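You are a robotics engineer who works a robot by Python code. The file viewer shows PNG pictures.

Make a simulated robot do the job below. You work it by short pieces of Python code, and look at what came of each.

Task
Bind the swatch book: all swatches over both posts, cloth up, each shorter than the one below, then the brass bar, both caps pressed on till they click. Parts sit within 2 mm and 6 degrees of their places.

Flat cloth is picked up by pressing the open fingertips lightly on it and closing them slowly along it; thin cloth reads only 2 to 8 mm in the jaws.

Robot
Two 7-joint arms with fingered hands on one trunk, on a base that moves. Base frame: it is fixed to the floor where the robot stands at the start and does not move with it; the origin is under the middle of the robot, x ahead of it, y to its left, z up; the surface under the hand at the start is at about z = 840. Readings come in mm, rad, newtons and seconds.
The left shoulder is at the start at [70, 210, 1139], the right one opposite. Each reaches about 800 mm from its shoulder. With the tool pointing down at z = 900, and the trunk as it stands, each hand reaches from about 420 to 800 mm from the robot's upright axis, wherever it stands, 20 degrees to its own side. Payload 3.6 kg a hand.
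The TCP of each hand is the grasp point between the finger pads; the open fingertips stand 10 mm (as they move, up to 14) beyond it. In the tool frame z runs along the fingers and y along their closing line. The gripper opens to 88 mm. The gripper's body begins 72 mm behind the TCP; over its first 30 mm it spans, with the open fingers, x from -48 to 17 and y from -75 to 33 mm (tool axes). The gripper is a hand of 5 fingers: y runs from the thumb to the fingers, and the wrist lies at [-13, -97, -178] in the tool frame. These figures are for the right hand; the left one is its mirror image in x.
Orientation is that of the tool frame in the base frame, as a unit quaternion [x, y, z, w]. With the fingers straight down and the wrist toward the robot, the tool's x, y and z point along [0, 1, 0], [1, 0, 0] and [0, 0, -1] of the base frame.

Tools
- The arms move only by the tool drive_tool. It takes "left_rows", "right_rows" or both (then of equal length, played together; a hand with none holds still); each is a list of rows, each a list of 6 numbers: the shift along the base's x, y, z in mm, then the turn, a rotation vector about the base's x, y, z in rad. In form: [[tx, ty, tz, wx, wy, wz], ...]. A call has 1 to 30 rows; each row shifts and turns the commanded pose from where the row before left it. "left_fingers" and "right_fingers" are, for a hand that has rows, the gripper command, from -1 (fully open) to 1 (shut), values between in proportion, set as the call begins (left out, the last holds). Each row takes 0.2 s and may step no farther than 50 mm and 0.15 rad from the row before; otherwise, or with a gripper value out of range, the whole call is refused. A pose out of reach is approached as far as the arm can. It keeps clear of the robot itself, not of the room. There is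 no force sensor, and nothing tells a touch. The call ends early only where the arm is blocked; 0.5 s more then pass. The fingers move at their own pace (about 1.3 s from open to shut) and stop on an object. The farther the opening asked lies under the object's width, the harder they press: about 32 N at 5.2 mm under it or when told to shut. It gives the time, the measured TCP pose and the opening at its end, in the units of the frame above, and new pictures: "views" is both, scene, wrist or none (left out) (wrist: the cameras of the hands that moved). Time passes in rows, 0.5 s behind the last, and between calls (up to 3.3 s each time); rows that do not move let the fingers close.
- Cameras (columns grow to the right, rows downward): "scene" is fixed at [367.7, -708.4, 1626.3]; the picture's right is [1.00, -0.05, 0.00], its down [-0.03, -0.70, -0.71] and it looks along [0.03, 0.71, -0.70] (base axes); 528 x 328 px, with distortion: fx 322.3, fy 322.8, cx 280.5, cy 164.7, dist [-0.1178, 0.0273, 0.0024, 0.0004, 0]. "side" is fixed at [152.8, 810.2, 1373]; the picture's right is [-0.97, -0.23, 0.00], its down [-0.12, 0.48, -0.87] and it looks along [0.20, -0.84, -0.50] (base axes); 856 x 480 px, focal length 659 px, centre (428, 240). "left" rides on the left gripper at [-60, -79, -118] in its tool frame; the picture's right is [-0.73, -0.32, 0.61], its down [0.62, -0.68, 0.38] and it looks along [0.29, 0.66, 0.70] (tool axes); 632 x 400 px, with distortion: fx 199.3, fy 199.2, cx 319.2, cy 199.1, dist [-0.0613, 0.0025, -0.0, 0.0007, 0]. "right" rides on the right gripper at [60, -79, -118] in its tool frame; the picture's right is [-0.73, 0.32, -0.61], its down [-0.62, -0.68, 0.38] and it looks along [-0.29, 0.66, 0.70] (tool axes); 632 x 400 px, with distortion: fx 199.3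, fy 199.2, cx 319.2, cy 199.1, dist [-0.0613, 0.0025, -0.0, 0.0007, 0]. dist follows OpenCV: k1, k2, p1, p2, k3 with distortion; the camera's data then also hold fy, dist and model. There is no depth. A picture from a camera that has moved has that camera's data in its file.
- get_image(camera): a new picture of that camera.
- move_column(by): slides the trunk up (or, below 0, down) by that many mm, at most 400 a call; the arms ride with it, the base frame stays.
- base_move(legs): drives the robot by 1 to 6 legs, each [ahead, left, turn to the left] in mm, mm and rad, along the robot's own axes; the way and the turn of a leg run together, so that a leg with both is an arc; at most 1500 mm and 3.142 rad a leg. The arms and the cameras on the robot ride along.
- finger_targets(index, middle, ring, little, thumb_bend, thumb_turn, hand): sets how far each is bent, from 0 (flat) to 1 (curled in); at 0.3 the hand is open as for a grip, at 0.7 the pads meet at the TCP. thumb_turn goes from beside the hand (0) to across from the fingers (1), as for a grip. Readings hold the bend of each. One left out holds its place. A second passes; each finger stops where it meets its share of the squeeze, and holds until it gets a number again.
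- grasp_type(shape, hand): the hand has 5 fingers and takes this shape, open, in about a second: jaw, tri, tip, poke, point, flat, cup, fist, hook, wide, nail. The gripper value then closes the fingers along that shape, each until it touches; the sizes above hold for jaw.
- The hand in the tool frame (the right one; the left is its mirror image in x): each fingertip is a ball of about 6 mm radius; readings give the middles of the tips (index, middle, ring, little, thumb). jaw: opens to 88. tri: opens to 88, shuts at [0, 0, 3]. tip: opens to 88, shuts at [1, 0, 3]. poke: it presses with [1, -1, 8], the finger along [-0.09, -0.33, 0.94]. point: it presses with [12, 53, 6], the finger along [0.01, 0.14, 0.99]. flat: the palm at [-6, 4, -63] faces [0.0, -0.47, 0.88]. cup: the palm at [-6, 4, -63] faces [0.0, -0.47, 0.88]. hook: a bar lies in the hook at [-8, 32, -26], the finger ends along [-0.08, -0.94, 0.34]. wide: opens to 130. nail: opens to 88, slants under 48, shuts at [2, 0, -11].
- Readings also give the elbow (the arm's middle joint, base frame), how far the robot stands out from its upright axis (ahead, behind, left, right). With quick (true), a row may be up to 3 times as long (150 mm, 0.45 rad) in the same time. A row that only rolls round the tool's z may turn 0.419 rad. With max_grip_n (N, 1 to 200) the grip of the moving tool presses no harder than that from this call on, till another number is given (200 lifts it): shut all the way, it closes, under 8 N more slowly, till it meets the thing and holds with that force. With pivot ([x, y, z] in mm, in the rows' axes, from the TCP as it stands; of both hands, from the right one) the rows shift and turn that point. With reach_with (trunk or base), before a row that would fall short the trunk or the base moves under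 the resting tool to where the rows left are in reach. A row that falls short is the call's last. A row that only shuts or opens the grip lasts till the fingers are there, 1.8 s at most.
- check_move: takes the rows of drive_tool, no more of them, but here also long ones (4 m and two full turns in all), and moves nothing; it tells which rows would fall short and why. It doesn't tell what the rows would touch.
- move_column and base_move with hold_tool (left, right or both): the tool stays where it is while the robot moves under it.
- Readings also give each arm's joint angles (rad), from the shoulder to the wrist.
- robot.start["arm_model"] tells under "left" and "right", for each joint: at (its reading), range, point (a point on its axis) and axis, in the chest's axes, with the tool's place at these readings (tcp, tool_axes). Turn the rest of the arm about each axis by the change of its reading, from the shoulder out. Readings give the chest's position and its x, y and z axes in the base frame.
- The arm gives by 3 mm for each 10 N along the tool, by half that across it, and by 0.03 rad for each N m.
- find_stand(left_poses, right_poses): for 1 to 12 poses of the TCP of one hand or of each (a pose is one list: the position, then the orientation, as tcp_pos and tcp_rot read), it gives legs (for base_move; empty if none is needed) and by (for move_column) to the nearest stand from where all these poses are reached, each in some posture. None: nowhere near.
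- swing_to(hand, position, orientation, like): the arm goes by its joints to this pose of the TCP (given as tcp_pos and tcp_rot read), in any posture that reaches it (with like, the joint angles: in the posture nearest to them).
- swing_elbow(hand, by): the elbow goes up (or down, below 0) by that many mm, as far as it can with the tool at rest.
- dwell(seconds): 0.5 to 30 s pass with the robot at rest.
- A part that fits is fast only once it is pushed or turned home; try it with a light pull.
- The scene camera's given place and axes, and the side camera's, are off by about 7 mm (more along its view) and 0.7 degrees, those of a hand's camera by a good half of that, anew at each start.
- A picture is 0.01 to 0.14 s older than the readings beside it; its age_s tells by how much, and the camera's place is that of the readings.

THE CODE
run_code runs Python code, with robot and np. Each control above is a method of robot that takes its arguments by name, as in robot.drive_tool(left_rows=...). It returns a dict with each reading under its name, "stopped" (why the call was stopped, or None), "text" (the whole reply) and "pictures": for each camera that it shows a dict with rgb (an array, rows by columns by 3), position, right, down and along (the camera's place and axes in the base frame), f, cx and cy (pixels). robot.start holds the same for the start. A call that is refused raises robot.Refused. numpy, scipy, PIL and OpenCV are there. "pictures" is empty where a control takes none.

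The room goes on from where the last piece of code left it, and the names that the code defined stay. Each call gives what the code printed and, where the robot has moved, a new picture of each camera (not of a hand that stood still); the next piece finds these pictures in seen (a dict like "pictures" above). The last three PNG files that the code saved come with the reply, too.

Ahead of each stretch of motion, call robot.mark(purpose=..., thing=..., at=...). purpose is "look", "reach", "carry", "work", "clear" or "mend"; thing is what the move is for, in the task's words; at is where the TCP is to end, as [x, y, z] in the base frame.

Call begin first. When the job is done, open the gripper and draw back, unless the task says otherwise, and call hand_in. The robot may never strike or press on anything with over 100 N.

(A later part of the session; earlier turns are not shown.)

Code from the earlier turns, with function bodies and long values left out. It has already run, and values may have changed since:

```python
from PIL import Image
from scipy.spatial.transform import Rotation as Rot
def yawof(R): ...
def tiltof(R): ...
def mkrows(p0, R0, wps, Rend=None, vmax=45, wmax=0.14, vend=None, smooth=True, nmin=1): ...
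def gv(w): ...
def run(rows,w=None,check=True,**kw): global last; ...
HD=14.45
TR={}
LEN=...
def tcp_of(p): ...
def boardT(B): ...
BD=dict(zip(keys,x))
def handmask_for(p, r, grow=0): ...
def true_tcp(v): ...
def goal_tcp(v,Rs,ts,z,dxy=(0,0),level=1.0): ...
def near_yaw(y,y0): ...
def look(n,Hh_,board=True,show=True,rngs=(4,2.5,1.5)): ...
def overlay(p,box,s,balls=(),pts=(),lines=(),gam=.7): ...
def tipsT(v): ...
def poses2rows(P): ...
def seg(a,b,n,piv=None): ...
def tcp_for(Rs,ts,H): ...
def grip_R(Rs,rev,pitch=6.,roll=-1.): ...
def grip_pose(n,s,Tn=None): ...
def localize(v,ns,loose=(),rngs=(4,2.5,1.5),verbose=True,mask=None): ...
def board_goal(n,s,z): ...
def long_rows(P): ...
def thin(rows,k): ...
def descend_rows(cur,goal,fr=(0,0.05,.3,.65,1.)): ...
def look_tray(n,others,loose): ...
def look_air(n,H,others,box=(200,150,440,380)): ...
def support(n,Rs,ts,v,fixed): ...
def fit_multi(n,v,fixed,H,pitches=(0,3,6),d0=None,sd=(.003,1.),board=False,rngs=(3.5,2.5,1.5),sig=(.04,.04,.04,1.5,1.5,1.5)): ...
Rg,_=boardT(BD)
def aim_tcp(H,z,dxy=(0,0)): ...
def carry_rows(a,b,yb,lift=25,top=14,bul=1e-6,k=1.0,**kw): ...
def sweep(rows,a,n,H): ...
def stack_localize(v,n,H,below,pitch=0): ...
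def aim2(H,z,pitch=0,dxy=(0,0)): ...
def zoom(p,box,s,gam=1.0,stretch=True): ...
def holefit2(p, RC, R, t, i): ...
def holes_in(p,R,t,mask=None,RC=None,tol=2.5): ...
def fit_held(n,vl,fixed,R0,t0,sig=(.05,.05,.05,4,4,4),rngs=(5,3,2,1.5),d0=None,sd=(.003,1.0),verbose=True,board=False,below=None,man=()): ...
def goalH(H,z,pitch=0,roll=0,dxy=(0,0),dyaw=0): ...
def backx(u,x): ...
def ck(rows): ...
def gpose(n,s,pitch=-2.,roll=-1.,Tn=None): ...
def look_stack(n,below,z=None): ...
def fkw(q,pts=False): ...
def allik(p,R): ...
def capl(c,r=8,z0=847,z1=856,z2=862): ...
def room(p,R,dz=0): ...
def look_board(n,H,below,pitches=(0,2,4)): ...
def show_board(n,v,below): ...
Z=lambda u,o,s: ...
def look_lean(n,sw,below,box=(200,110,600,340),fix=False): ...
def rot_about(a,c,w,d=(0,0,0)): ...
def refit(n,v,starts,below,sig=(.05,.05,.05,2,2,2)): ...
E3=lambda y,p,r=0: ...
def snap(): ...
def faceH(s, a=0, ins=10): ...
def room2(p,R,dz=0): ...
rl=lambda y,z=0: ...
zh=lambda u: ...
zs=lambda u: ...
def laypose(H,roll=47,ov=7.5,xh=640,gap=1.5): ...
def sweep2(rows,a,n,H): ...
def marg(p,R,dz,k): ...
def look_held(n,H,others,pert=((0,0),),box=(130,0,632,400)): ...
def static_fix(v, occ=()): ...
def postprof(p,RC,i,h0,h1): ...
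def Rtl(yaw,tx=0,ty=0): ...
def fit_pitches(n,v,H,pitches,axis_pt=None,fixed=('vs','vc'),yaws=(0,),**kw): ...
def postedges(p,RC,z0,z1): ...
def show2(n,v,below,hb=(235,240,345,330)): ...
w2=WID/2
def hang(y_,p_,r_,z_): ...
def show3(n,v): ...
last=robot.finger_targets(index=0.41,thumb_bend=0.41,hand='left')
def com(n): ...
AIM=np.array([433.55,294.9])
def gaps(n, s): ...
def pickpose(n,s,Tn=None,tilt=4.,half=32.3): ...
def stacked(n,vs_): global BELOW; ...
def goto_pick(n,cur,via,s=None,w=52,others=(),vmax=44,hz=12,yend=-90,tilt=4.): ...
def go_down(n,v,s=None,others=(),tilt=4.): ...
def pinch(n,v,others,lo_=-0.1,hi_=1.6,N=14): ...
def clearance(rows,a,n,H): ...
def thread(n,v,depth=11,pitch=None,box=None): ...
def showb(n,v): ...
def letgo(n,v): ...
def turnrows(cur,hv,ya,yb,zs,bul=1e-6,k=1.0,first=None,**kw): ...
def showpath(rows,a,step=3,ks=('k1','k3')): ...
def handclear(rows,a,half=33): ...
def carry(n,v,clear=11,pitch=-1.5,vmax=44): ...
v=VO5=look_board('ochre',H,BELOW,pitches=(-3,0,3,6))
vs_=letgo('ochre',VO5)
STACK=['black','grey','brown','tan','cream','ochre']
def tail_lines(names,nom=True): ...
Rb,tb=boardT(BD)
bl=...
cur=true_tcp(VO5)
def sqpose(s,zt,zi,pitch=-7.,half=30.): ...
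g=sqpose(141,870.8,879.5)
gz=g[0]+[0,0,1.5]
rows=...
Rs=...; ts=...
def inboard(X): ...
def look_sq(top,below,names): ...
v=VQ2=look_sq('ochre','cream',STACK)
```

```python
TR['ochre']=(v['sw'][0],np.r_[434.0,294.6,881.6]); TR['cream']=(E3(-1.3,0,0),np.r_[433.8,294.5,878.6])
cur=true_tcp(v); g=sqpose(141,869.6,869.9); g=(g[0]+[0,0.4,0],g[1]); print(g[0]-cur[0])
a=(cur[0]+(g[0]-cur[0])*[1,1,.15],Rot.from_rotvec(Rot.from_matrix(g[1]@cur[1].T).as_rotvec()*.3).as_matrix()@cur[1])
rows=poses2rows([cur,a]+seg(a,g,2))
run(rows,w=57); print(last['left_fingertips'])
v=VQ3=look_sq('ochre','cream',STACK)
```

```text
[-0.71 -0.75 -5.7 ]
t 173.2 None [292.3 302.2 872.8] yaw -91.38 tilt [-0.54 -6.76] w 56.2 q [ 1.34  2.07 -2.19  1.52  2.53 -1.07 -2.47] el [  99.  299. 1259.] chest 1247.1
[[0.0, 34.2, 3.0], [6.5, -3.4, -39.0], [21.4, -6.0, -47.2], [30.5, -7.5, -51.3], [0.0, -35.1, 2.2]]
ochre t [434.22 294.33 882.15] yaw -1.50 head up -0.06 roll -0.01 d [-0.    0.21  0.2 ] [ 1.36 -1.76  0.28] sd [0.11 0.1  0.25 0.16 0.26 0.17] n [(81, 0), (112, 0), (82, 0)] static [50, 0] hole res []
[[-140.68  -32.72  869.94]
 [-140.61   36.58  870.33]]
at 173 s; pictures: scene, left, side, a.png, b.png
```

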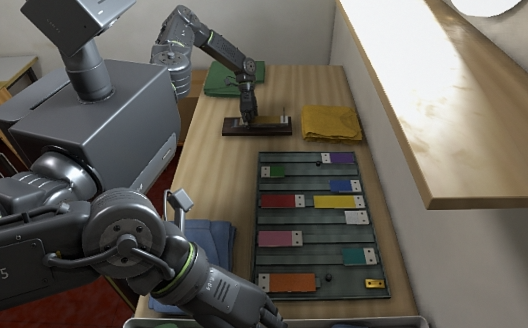

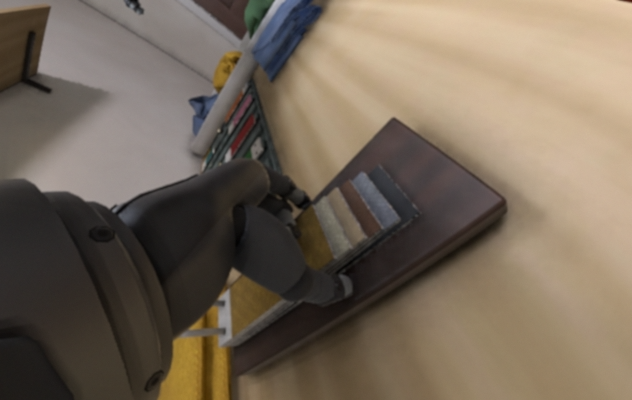

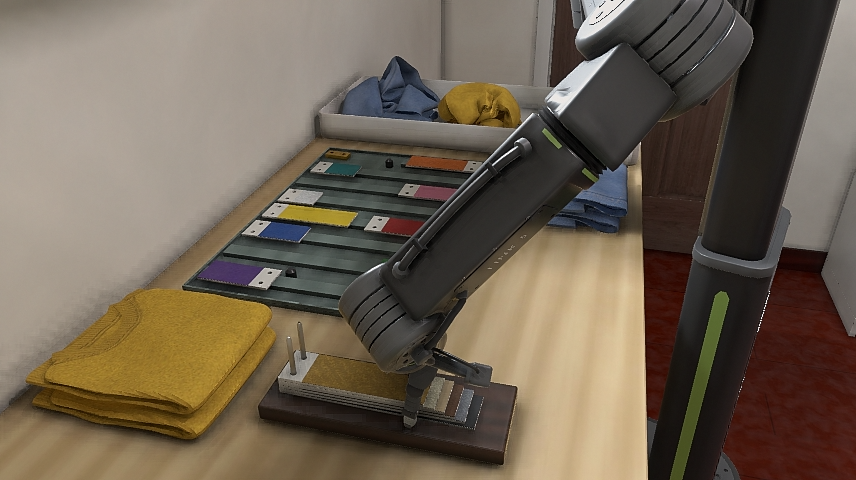

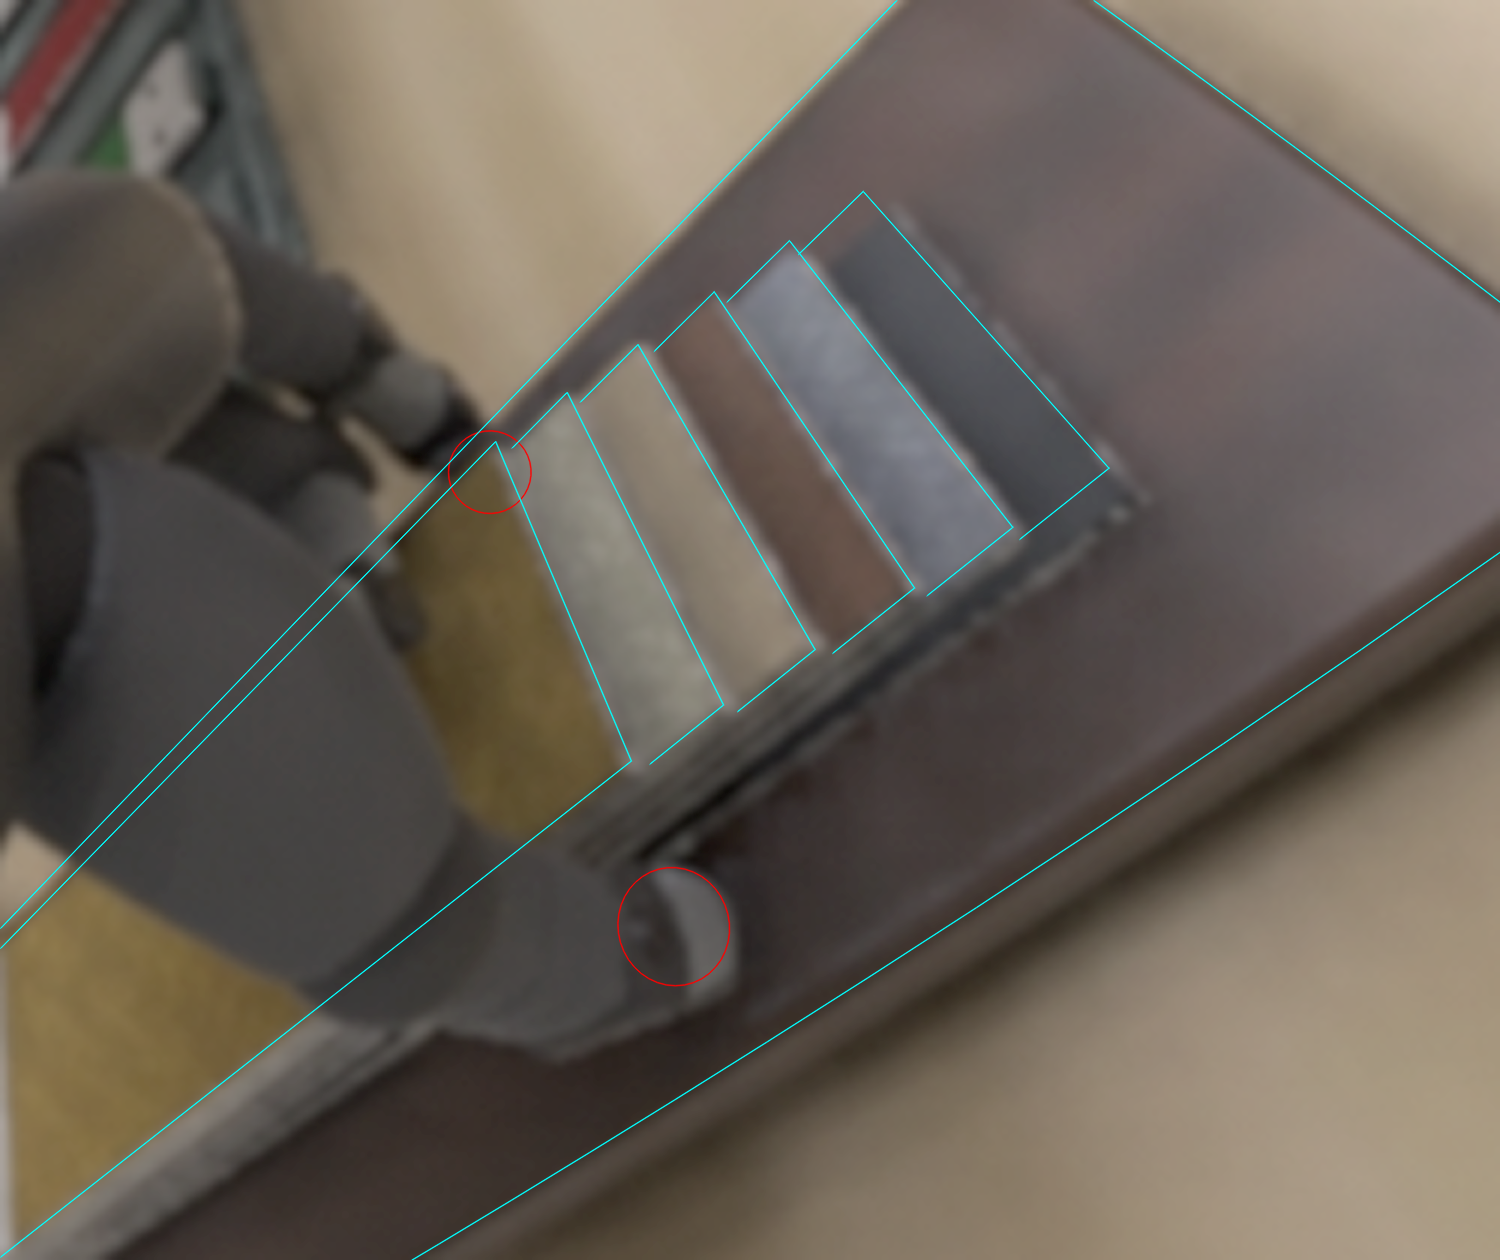

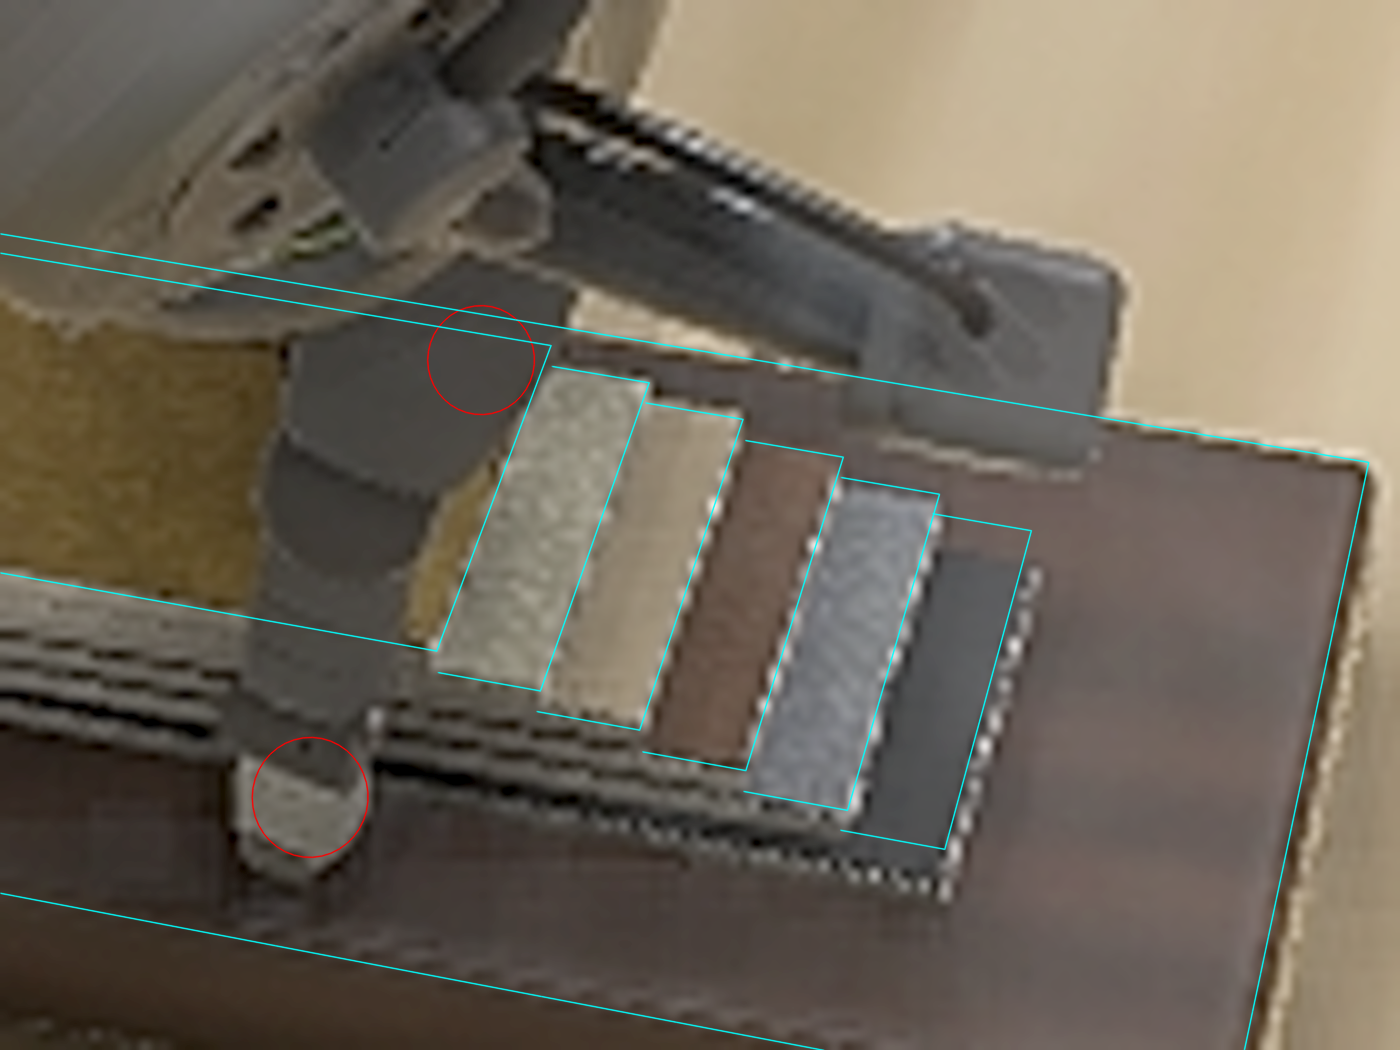

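```python
run([[0,-1.9,-0.5,0,0,0],[0,0,0,0,0,0]],w=44,max_grip_n=7); print(last['left_fingertips'])
v=VQ4=look_sq('ochre','cream',STACK)
```

```text
t 174.1 None [291.7 299.3 873.3] yaw -91.49 tilt [-0.43 -6.76] w 43.0 q [ 1.34  2.07 -2.19  1.53  2.53 -1.07 -2.47] el [ 102.  302. 1258.] chest 1247.1
[[-1.0, 27.3, 3.1], [7.6, -3.7, -42.3], [21.2, -6.0, -48.8], [29.9, -6.7, -52.3], [-0.1, -28.1, 1.8]]
ochre t [434.23 294.13 882.25] yaw -1.57 head up -0.07 roll 0.01 d [-0.04  0.2   0.21] [ 0.83 -2.52  0.23] sd [0.11 0.1  0.25 0.16 0.27 0.17] n [(85, 0), (113, 0), (81, 0)] static [51, 0] hole res []
[[-142.21  -28.08  869.49]
 [-141.3    27.32  870.61]]
at 174 s; pictures: scene, left, side, a.png, b.png
```

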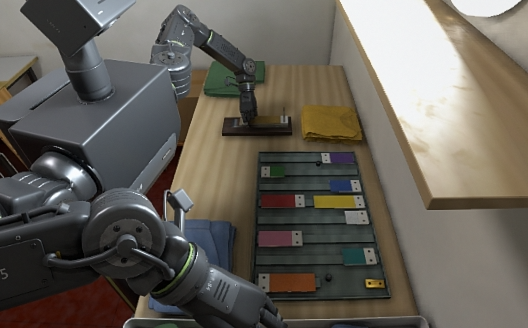

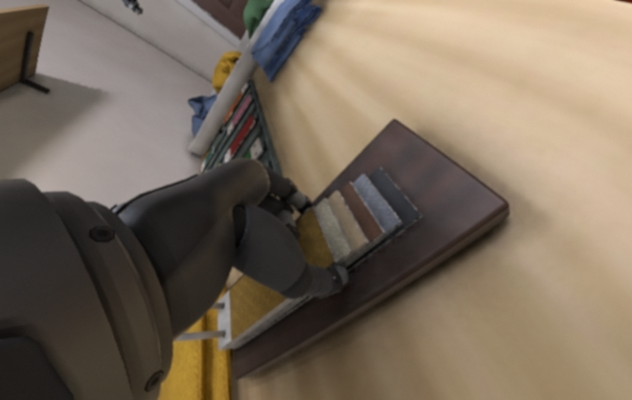

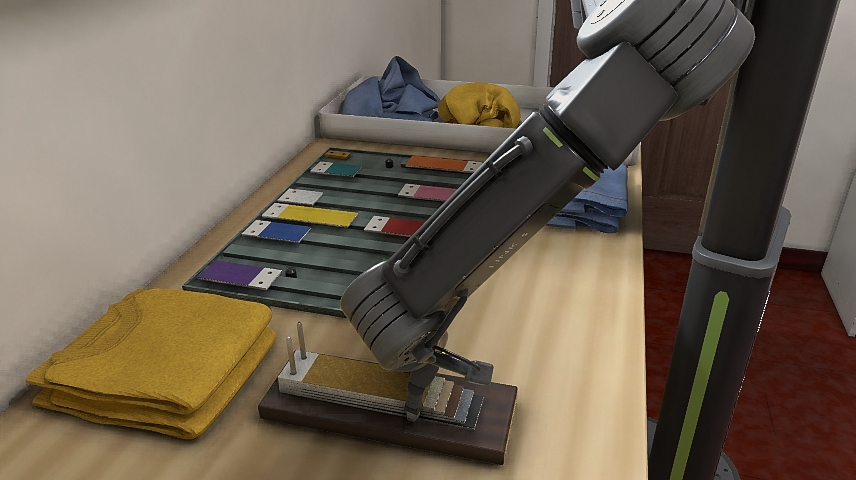

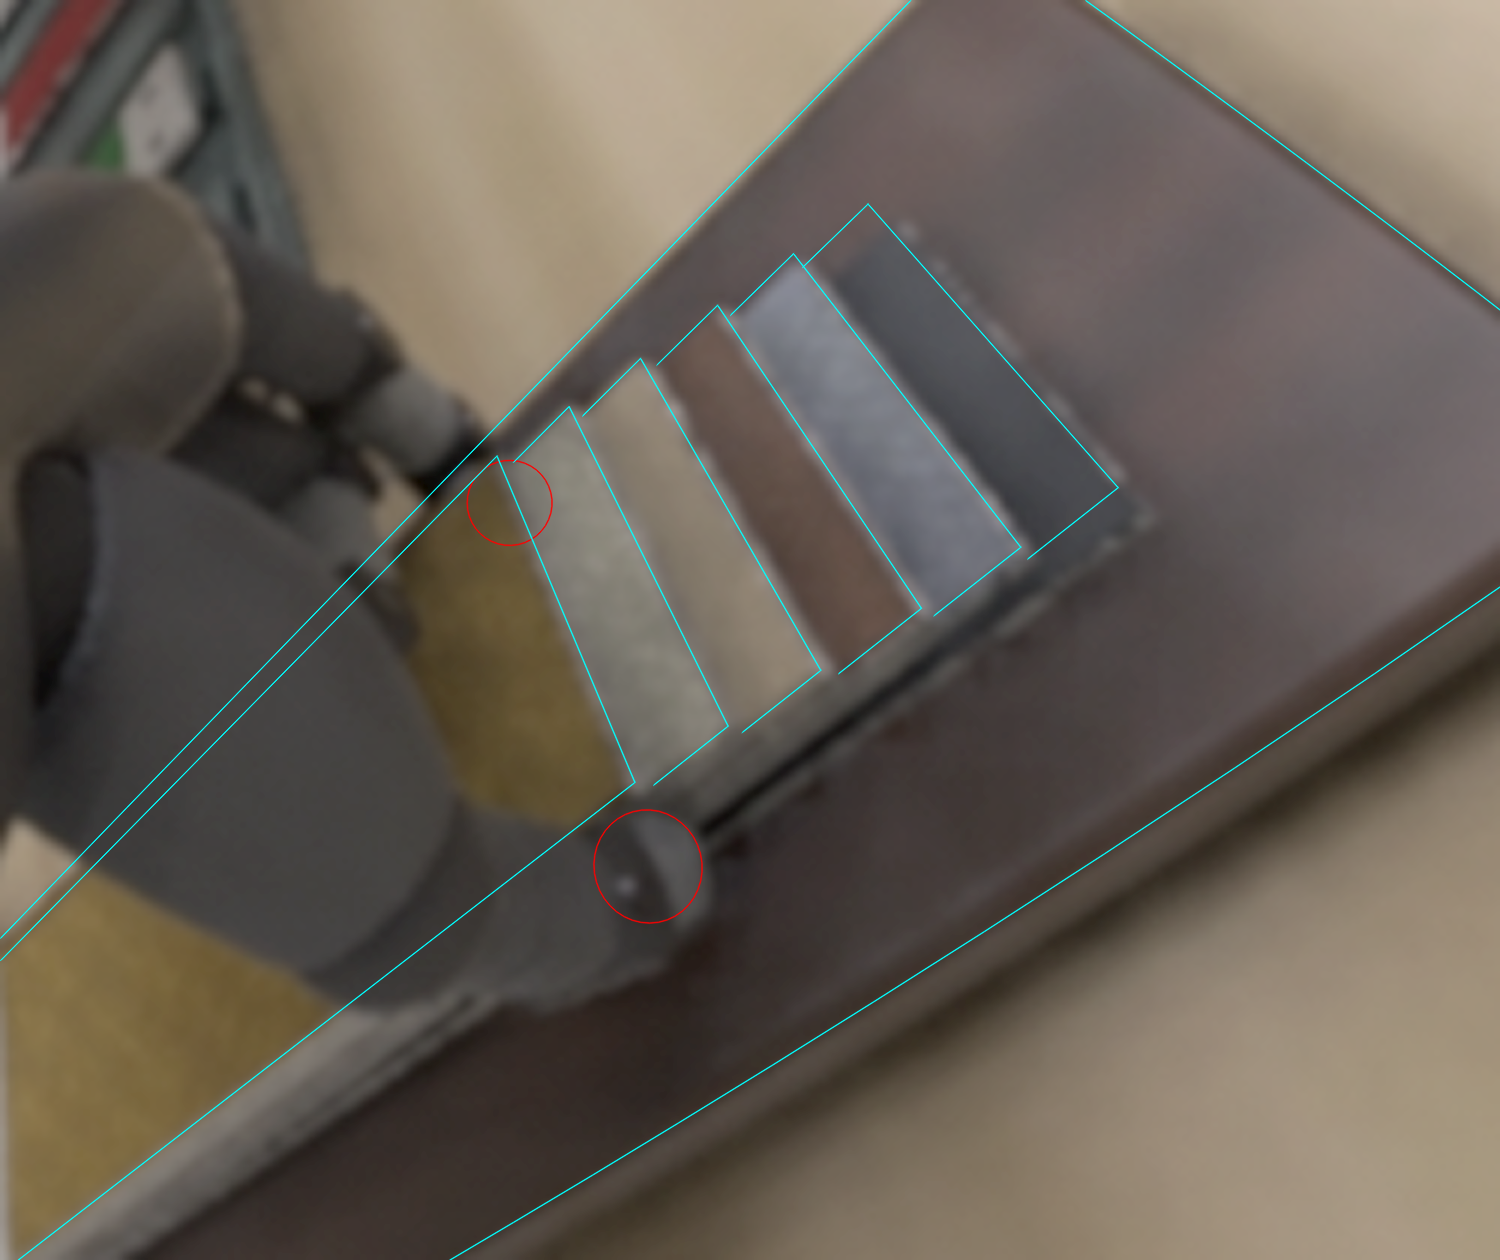

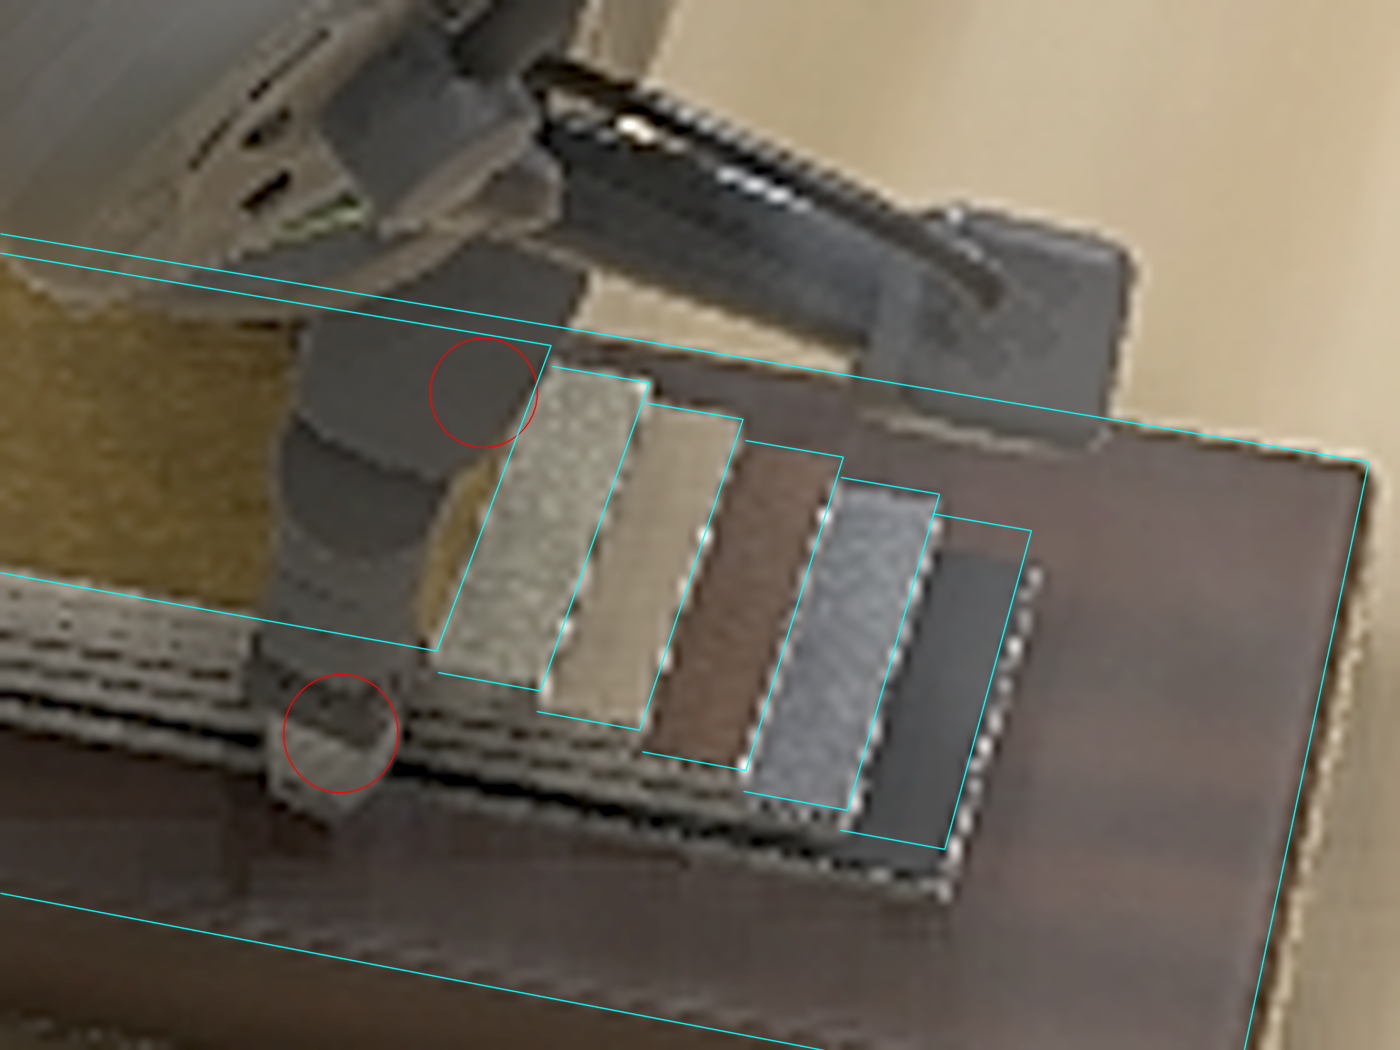

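```python
run([[0,0.3,-2.6,-0.012,0,0]],w=55)
v=VQ5=look_sq('ochre','cream',STACK); zt=tipsT(v)[4,2]
if zt<869.3:
    run([[0,0,0,0,0,0]],w=44,max_grip_n=7); print(last['left_fingertips'])
    v=VQ6=look_sq('ochre','cream',STACK)
```

```text
t 174.9 None [292.1 299.8 871.9] yaw -91.49 tilt [-0.9  -7.21] w 47.4 q [ 1.35  2.07 -2.21  1.52  2.54 -1.07 -2.48] el [ 104.  300. 1258.] chest 1247.5
ochre t [434.26 294.37 882.18] yaw -1.26 head up -0.06 roll 0.04 d [-0.13  0.2   0.07] [ 0.66 -3.46  0.13] sd [0.11 0.1  0.22 0.16 0.26 0.17] n [(84, 1), (111, 0), (81, 0)] static [52, 0] hole res [ 1.5 -0.2]
[[-141.6   -31.53  869.13]
 [-141.3    28.45  866.96]]
t 176.2 None [291.  300.5 872.4] yaw -91.38 tilt [-0.78 -7.33] w 45.2 q [ 1.35  2.07 -2.2   1.52  2.54 -1.07 -2.48] el [ 104.  300. 1258.] chest 1247.4
[[0.0, 29.2, 3.0], [6.9, -3.0, -44.1], [20.8, -5.6, -50.5], [30.2, -5.7, -55.5], [0.9, -29.4, 3.8]]
ochre t [434.36 294.22 882.22] yaw -1.85 head up -0.07 roll 0.01 d [-0.09  0.22  0.16] [-0.08 -2.38 -0.27] sd [0.11 0.1  0.25 0.16 0.27 0.17] n [(82, 0), (112, 0), (83, 0)] static [50, 0] hole res []
[[-141.42  -28.8   868.57]
 [-140.17   29.79  867.35]]
at 176 s; pictures: scene, side, a.png, b.png
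```

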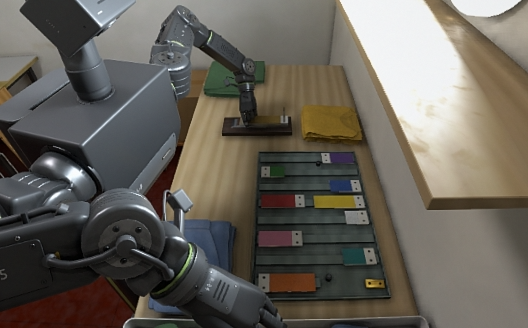

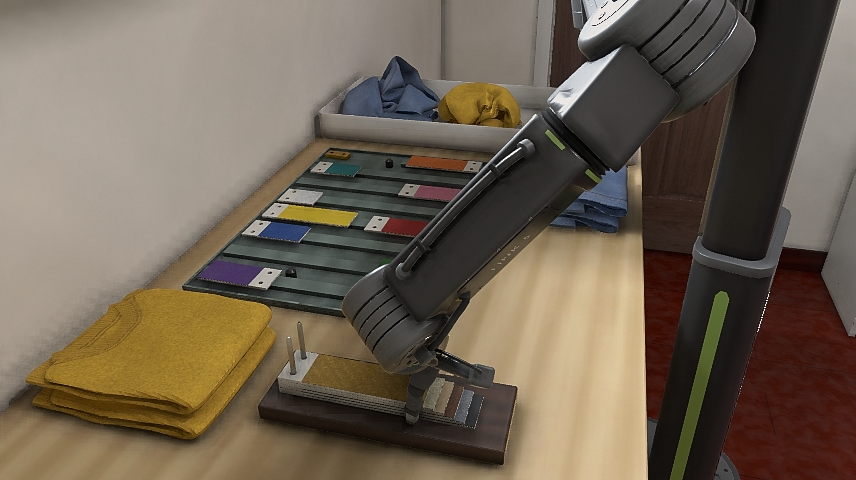

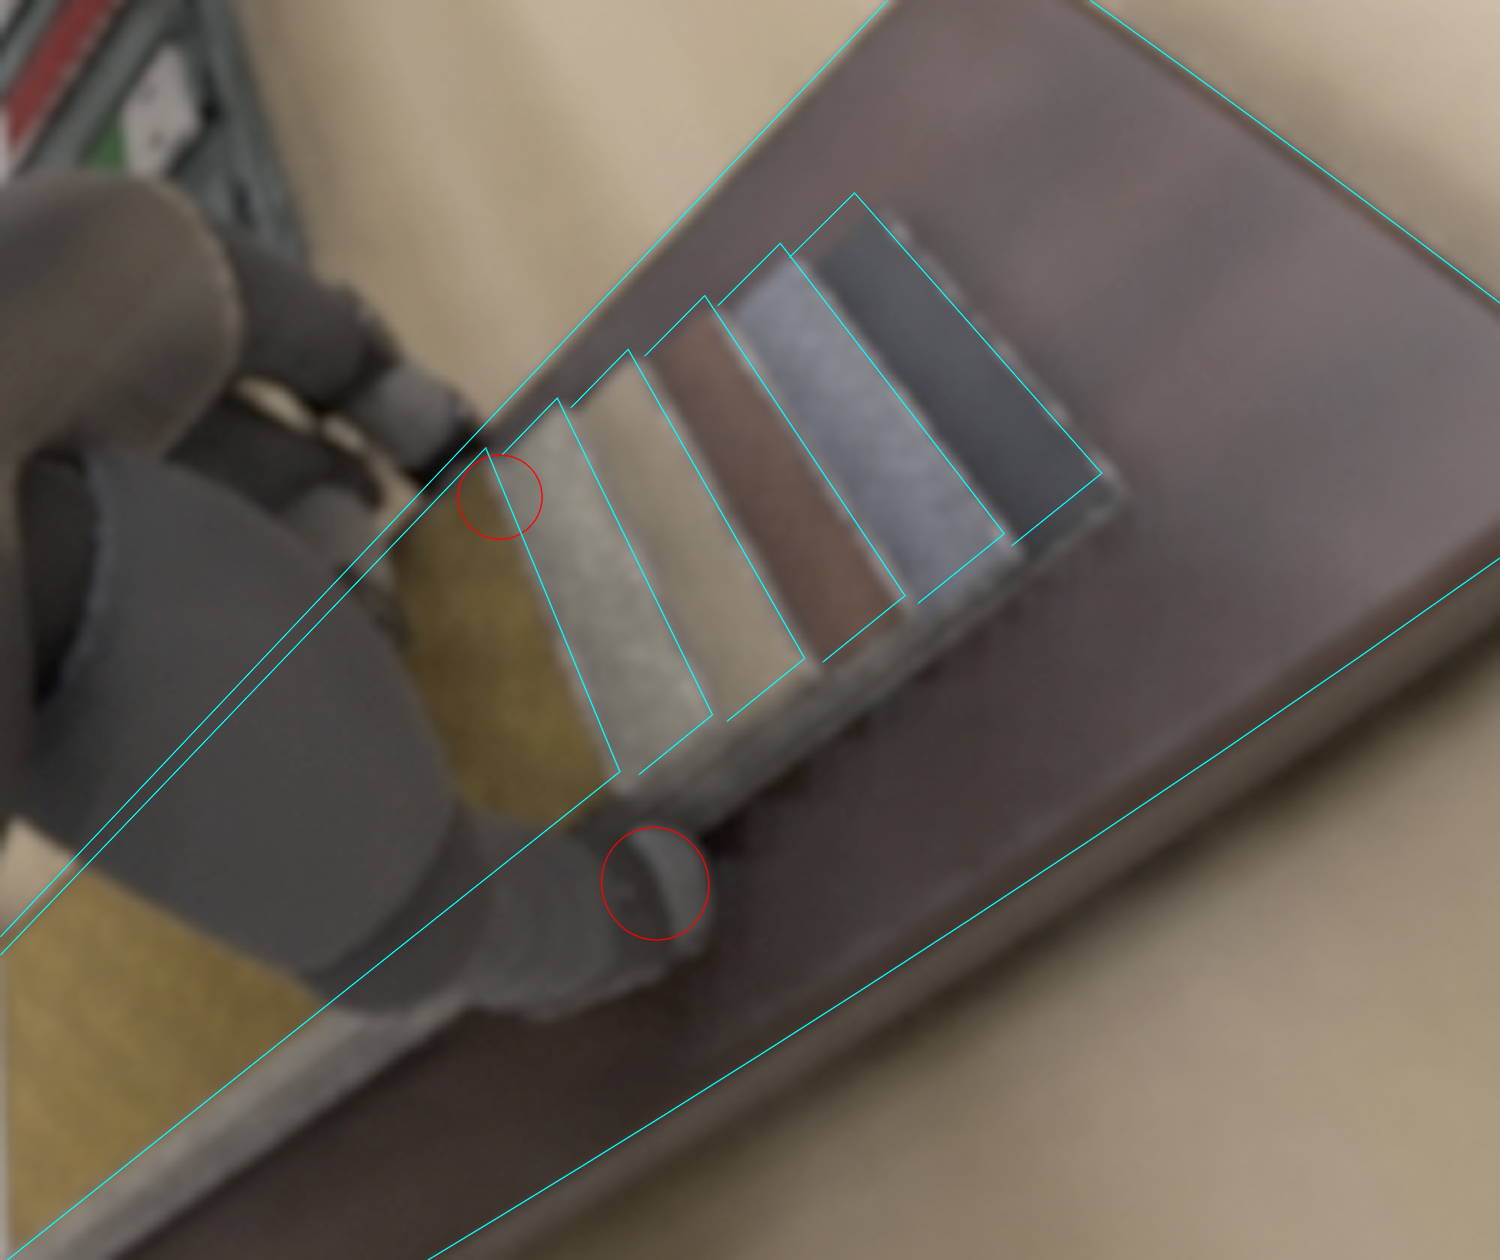

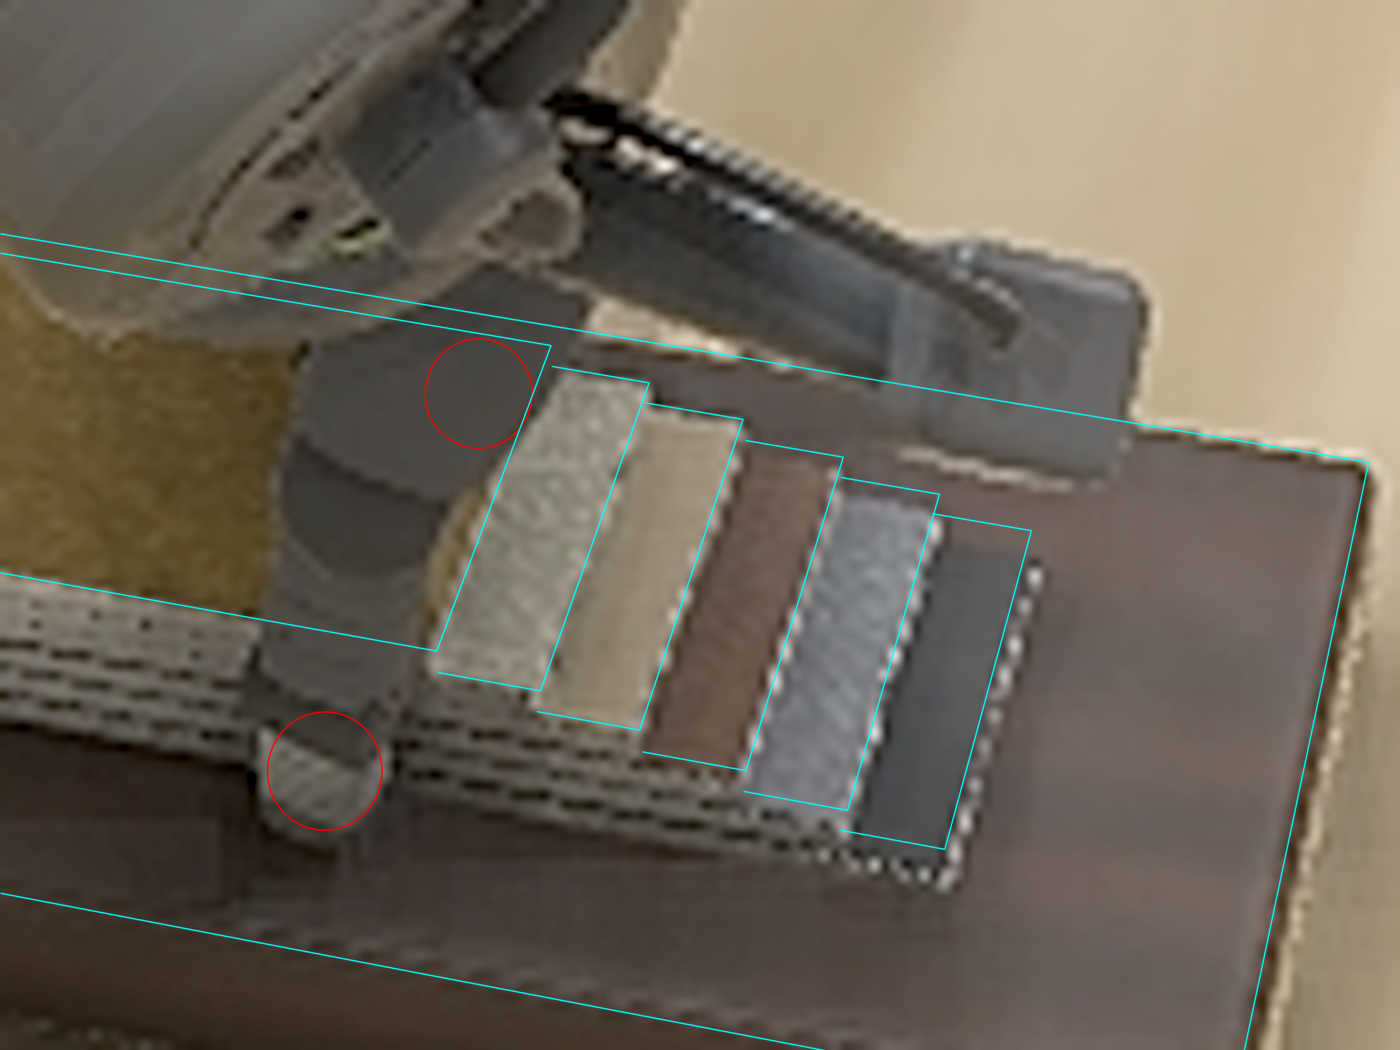

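```python
run([[0,0,1.1,0.006,0,0],[0,-1.1,0,0,0,0],[0,-1.1,0,0,0,0]]); print(last['left_fingertips'])
v=VQ7=look_sq('ochre','cream',STACK)
```

```text
t 177.4 None [291.2 298.8 872.6] yaw -91.49 tilt [-0.9  -7.33] w 42.8 q [ 1.35  2.07 -2.2   1.53  2.54 -1.07 -2.48] el [ 101.  298. 1259.] chest 1245.3
[[0.3, 26.1, 3.9], [6.9, -3.0, -44.1], [20.8, -5.6, -50.5], [30.2, -5.7, -55.5], [0.9, -29.4, 3.8]]
ochre t [434.37 293.85 882.36] yaw -1.10 head up -0.10 roll -0.04 d [0.   0.27 0.26] [-0.79 -2.86  0.11] sd [0.11 0.1  0.25 0.16 0.27 0.17] n [(85, 0), (112, 0), (82, 0)] static [51, 0] hole res []
[[-140.91  -28.06  868.14]
 [-140.22   27.43  867.77]]
at 177 s; pictures: scene, side, a.png, b.png
```

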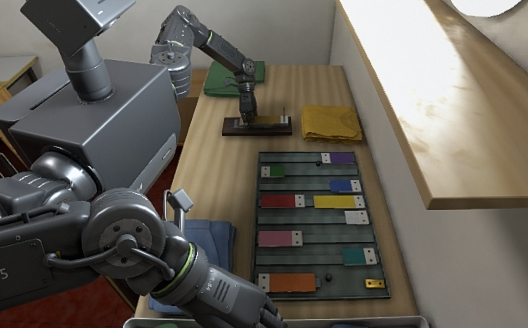

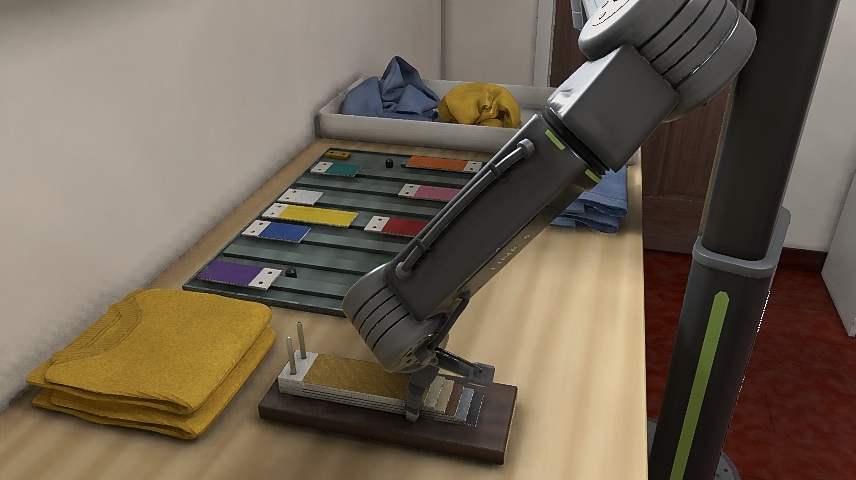

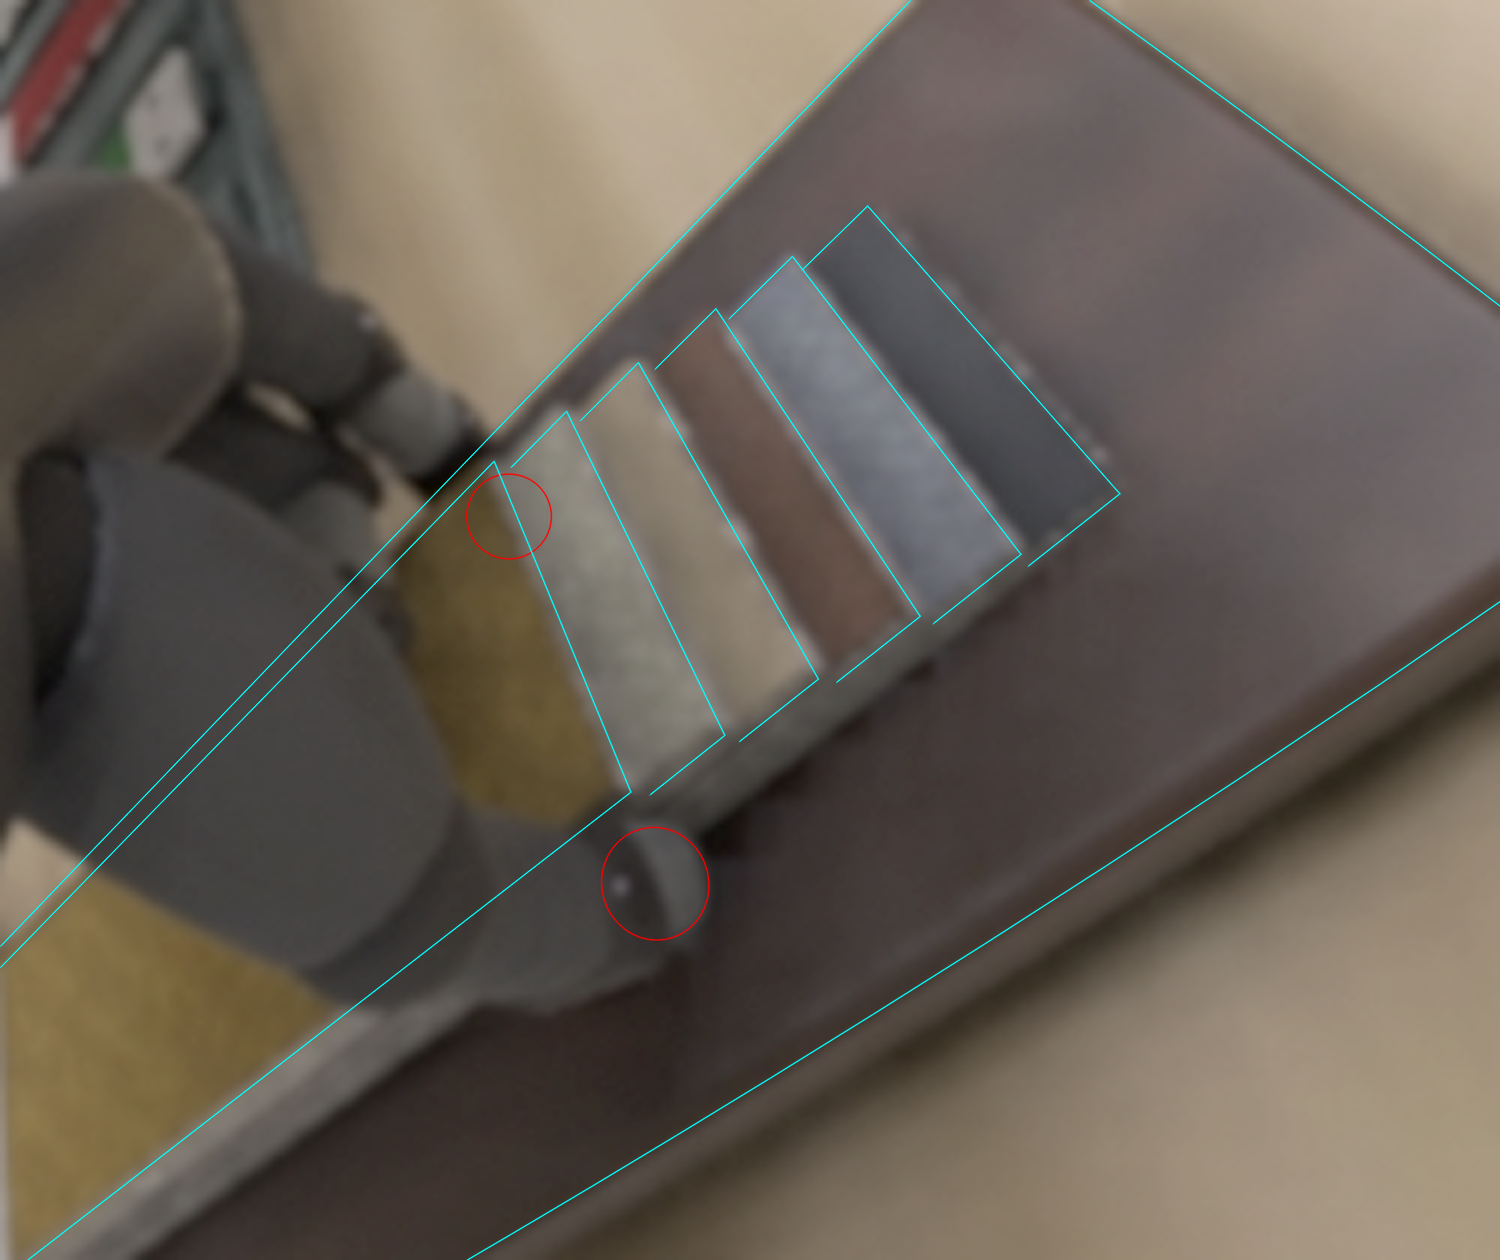

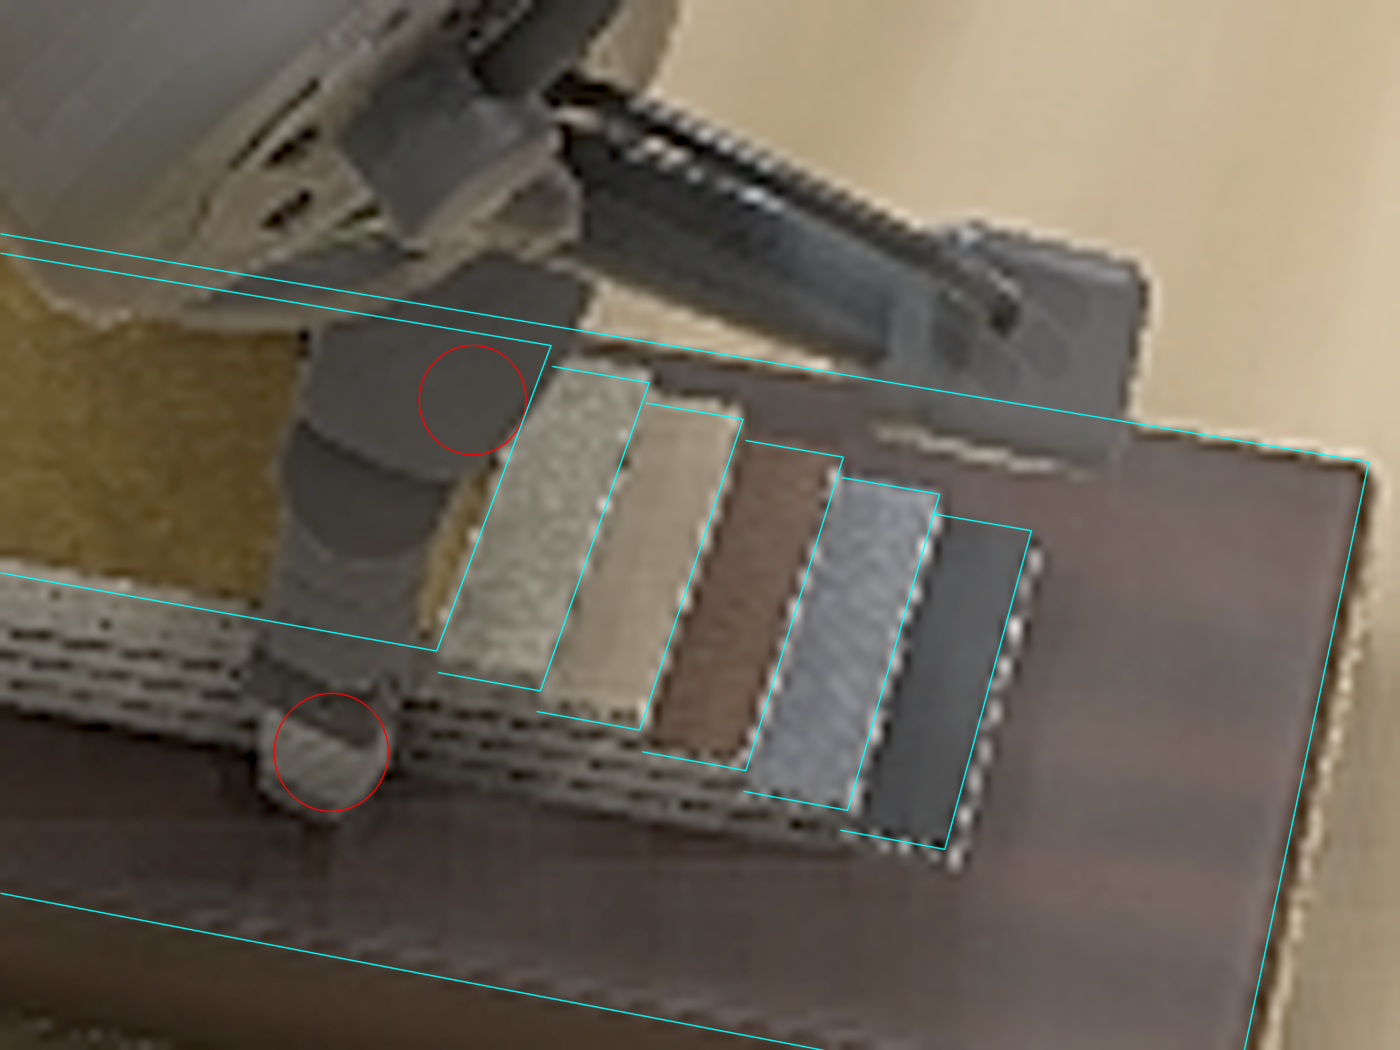

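```python
for i,n in enumerate(STACK[:-1]): TR[n]=(Rg.copy(),np.r_[433.8,294.6,866.6+3*i])
TR['ochre']=(E3(-1.1,0,0),np.r_[434.1,294.5,881.6])
cur=true_tcp(VQ7)
robot.mark(purpose='clear',thing='stack of swatches',at=[291,299,900])
g=pickpose('yellow',com('yellow')+1.5); hv=g[0]+[0,0,12]; a=cur[0]
rows=mkrows(a,cur[1],[(a[0],a[1],a[2]+28,-91.4),(330,250,922,-91.5),(470,60,918,-91.6),(565,-70,892,-91.6),(*hv,near_yaw(yawof(g[1]),-90))],Rend=g[1],vmax=45)
rows=[[0,0,1,0,0,0]]+rows; rows[1][2]-=1
print(np.array(rows)[:5].round(1),handclear(rows,cur),ck(rows))
robot.mark(purpose='reach',thing='yellow swatch',at=[float(x) for x in g[0]])
run(rows,w=53,max_grip_n=14)
oth=['red','pink','blue','white','green']
v=VY1=look_tray('yellow',oth,('yellow',))
```

```text
[[  0.    0.    1.    0.    0.    0. ]
 [  0.    0.   16.4   0.    0.   -0. ]
 [ 11.7 -13.9  24.8   0.    0.   -0. ]
 [ 26.9 -32.8   8.2  -0.    0.   -0. ]
 [ 26.5 -34.4  -0.2  -0.    0.   -0. ]] (60.5, array([366., 203., 922.])) OK
t 181.0 None [579.8 -91.9 872.1] yaw -91.84 tilt [-0.96  4.26] w 55.2 q [ 1.19  0.94 -1.63  1.3   2.17 -0.9  -1.27] el [ 384.  156. 1168.] chest 1246.7
d [0.1  0.05 0.  ] [-0.42 -0.79  2.08] sd [0.12 0.13 0.11] true tcp [578.94 -92.79 872.75] {'yellow': (74, 0, [0.5, 0.3, -0.0]), 'red': (113, 2, [-0.1, 0.1, -0.1]), 'pink': (114, 2, [0.1, -0.1, 0.0]), 'blue': (73, 1, [0.0, 0.0, -0.0]), 'white': (0, 0, [0.0, 0.0, 0.0]), 'green': (0, 0, [0.0, 0.0, 0.0])}
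tcp in swatch frame [-67.32   0.94  14.02] tips [[-68.0, -31.4, 9.8], [-58.4, 4.5, 52.7], [-43.2, 6.5, 59.9], [-32.1, 8.4, 64.3], [-66.6, 34.5, 9.7]]
at 181 s; pictures: scene, left, side, a.png
```

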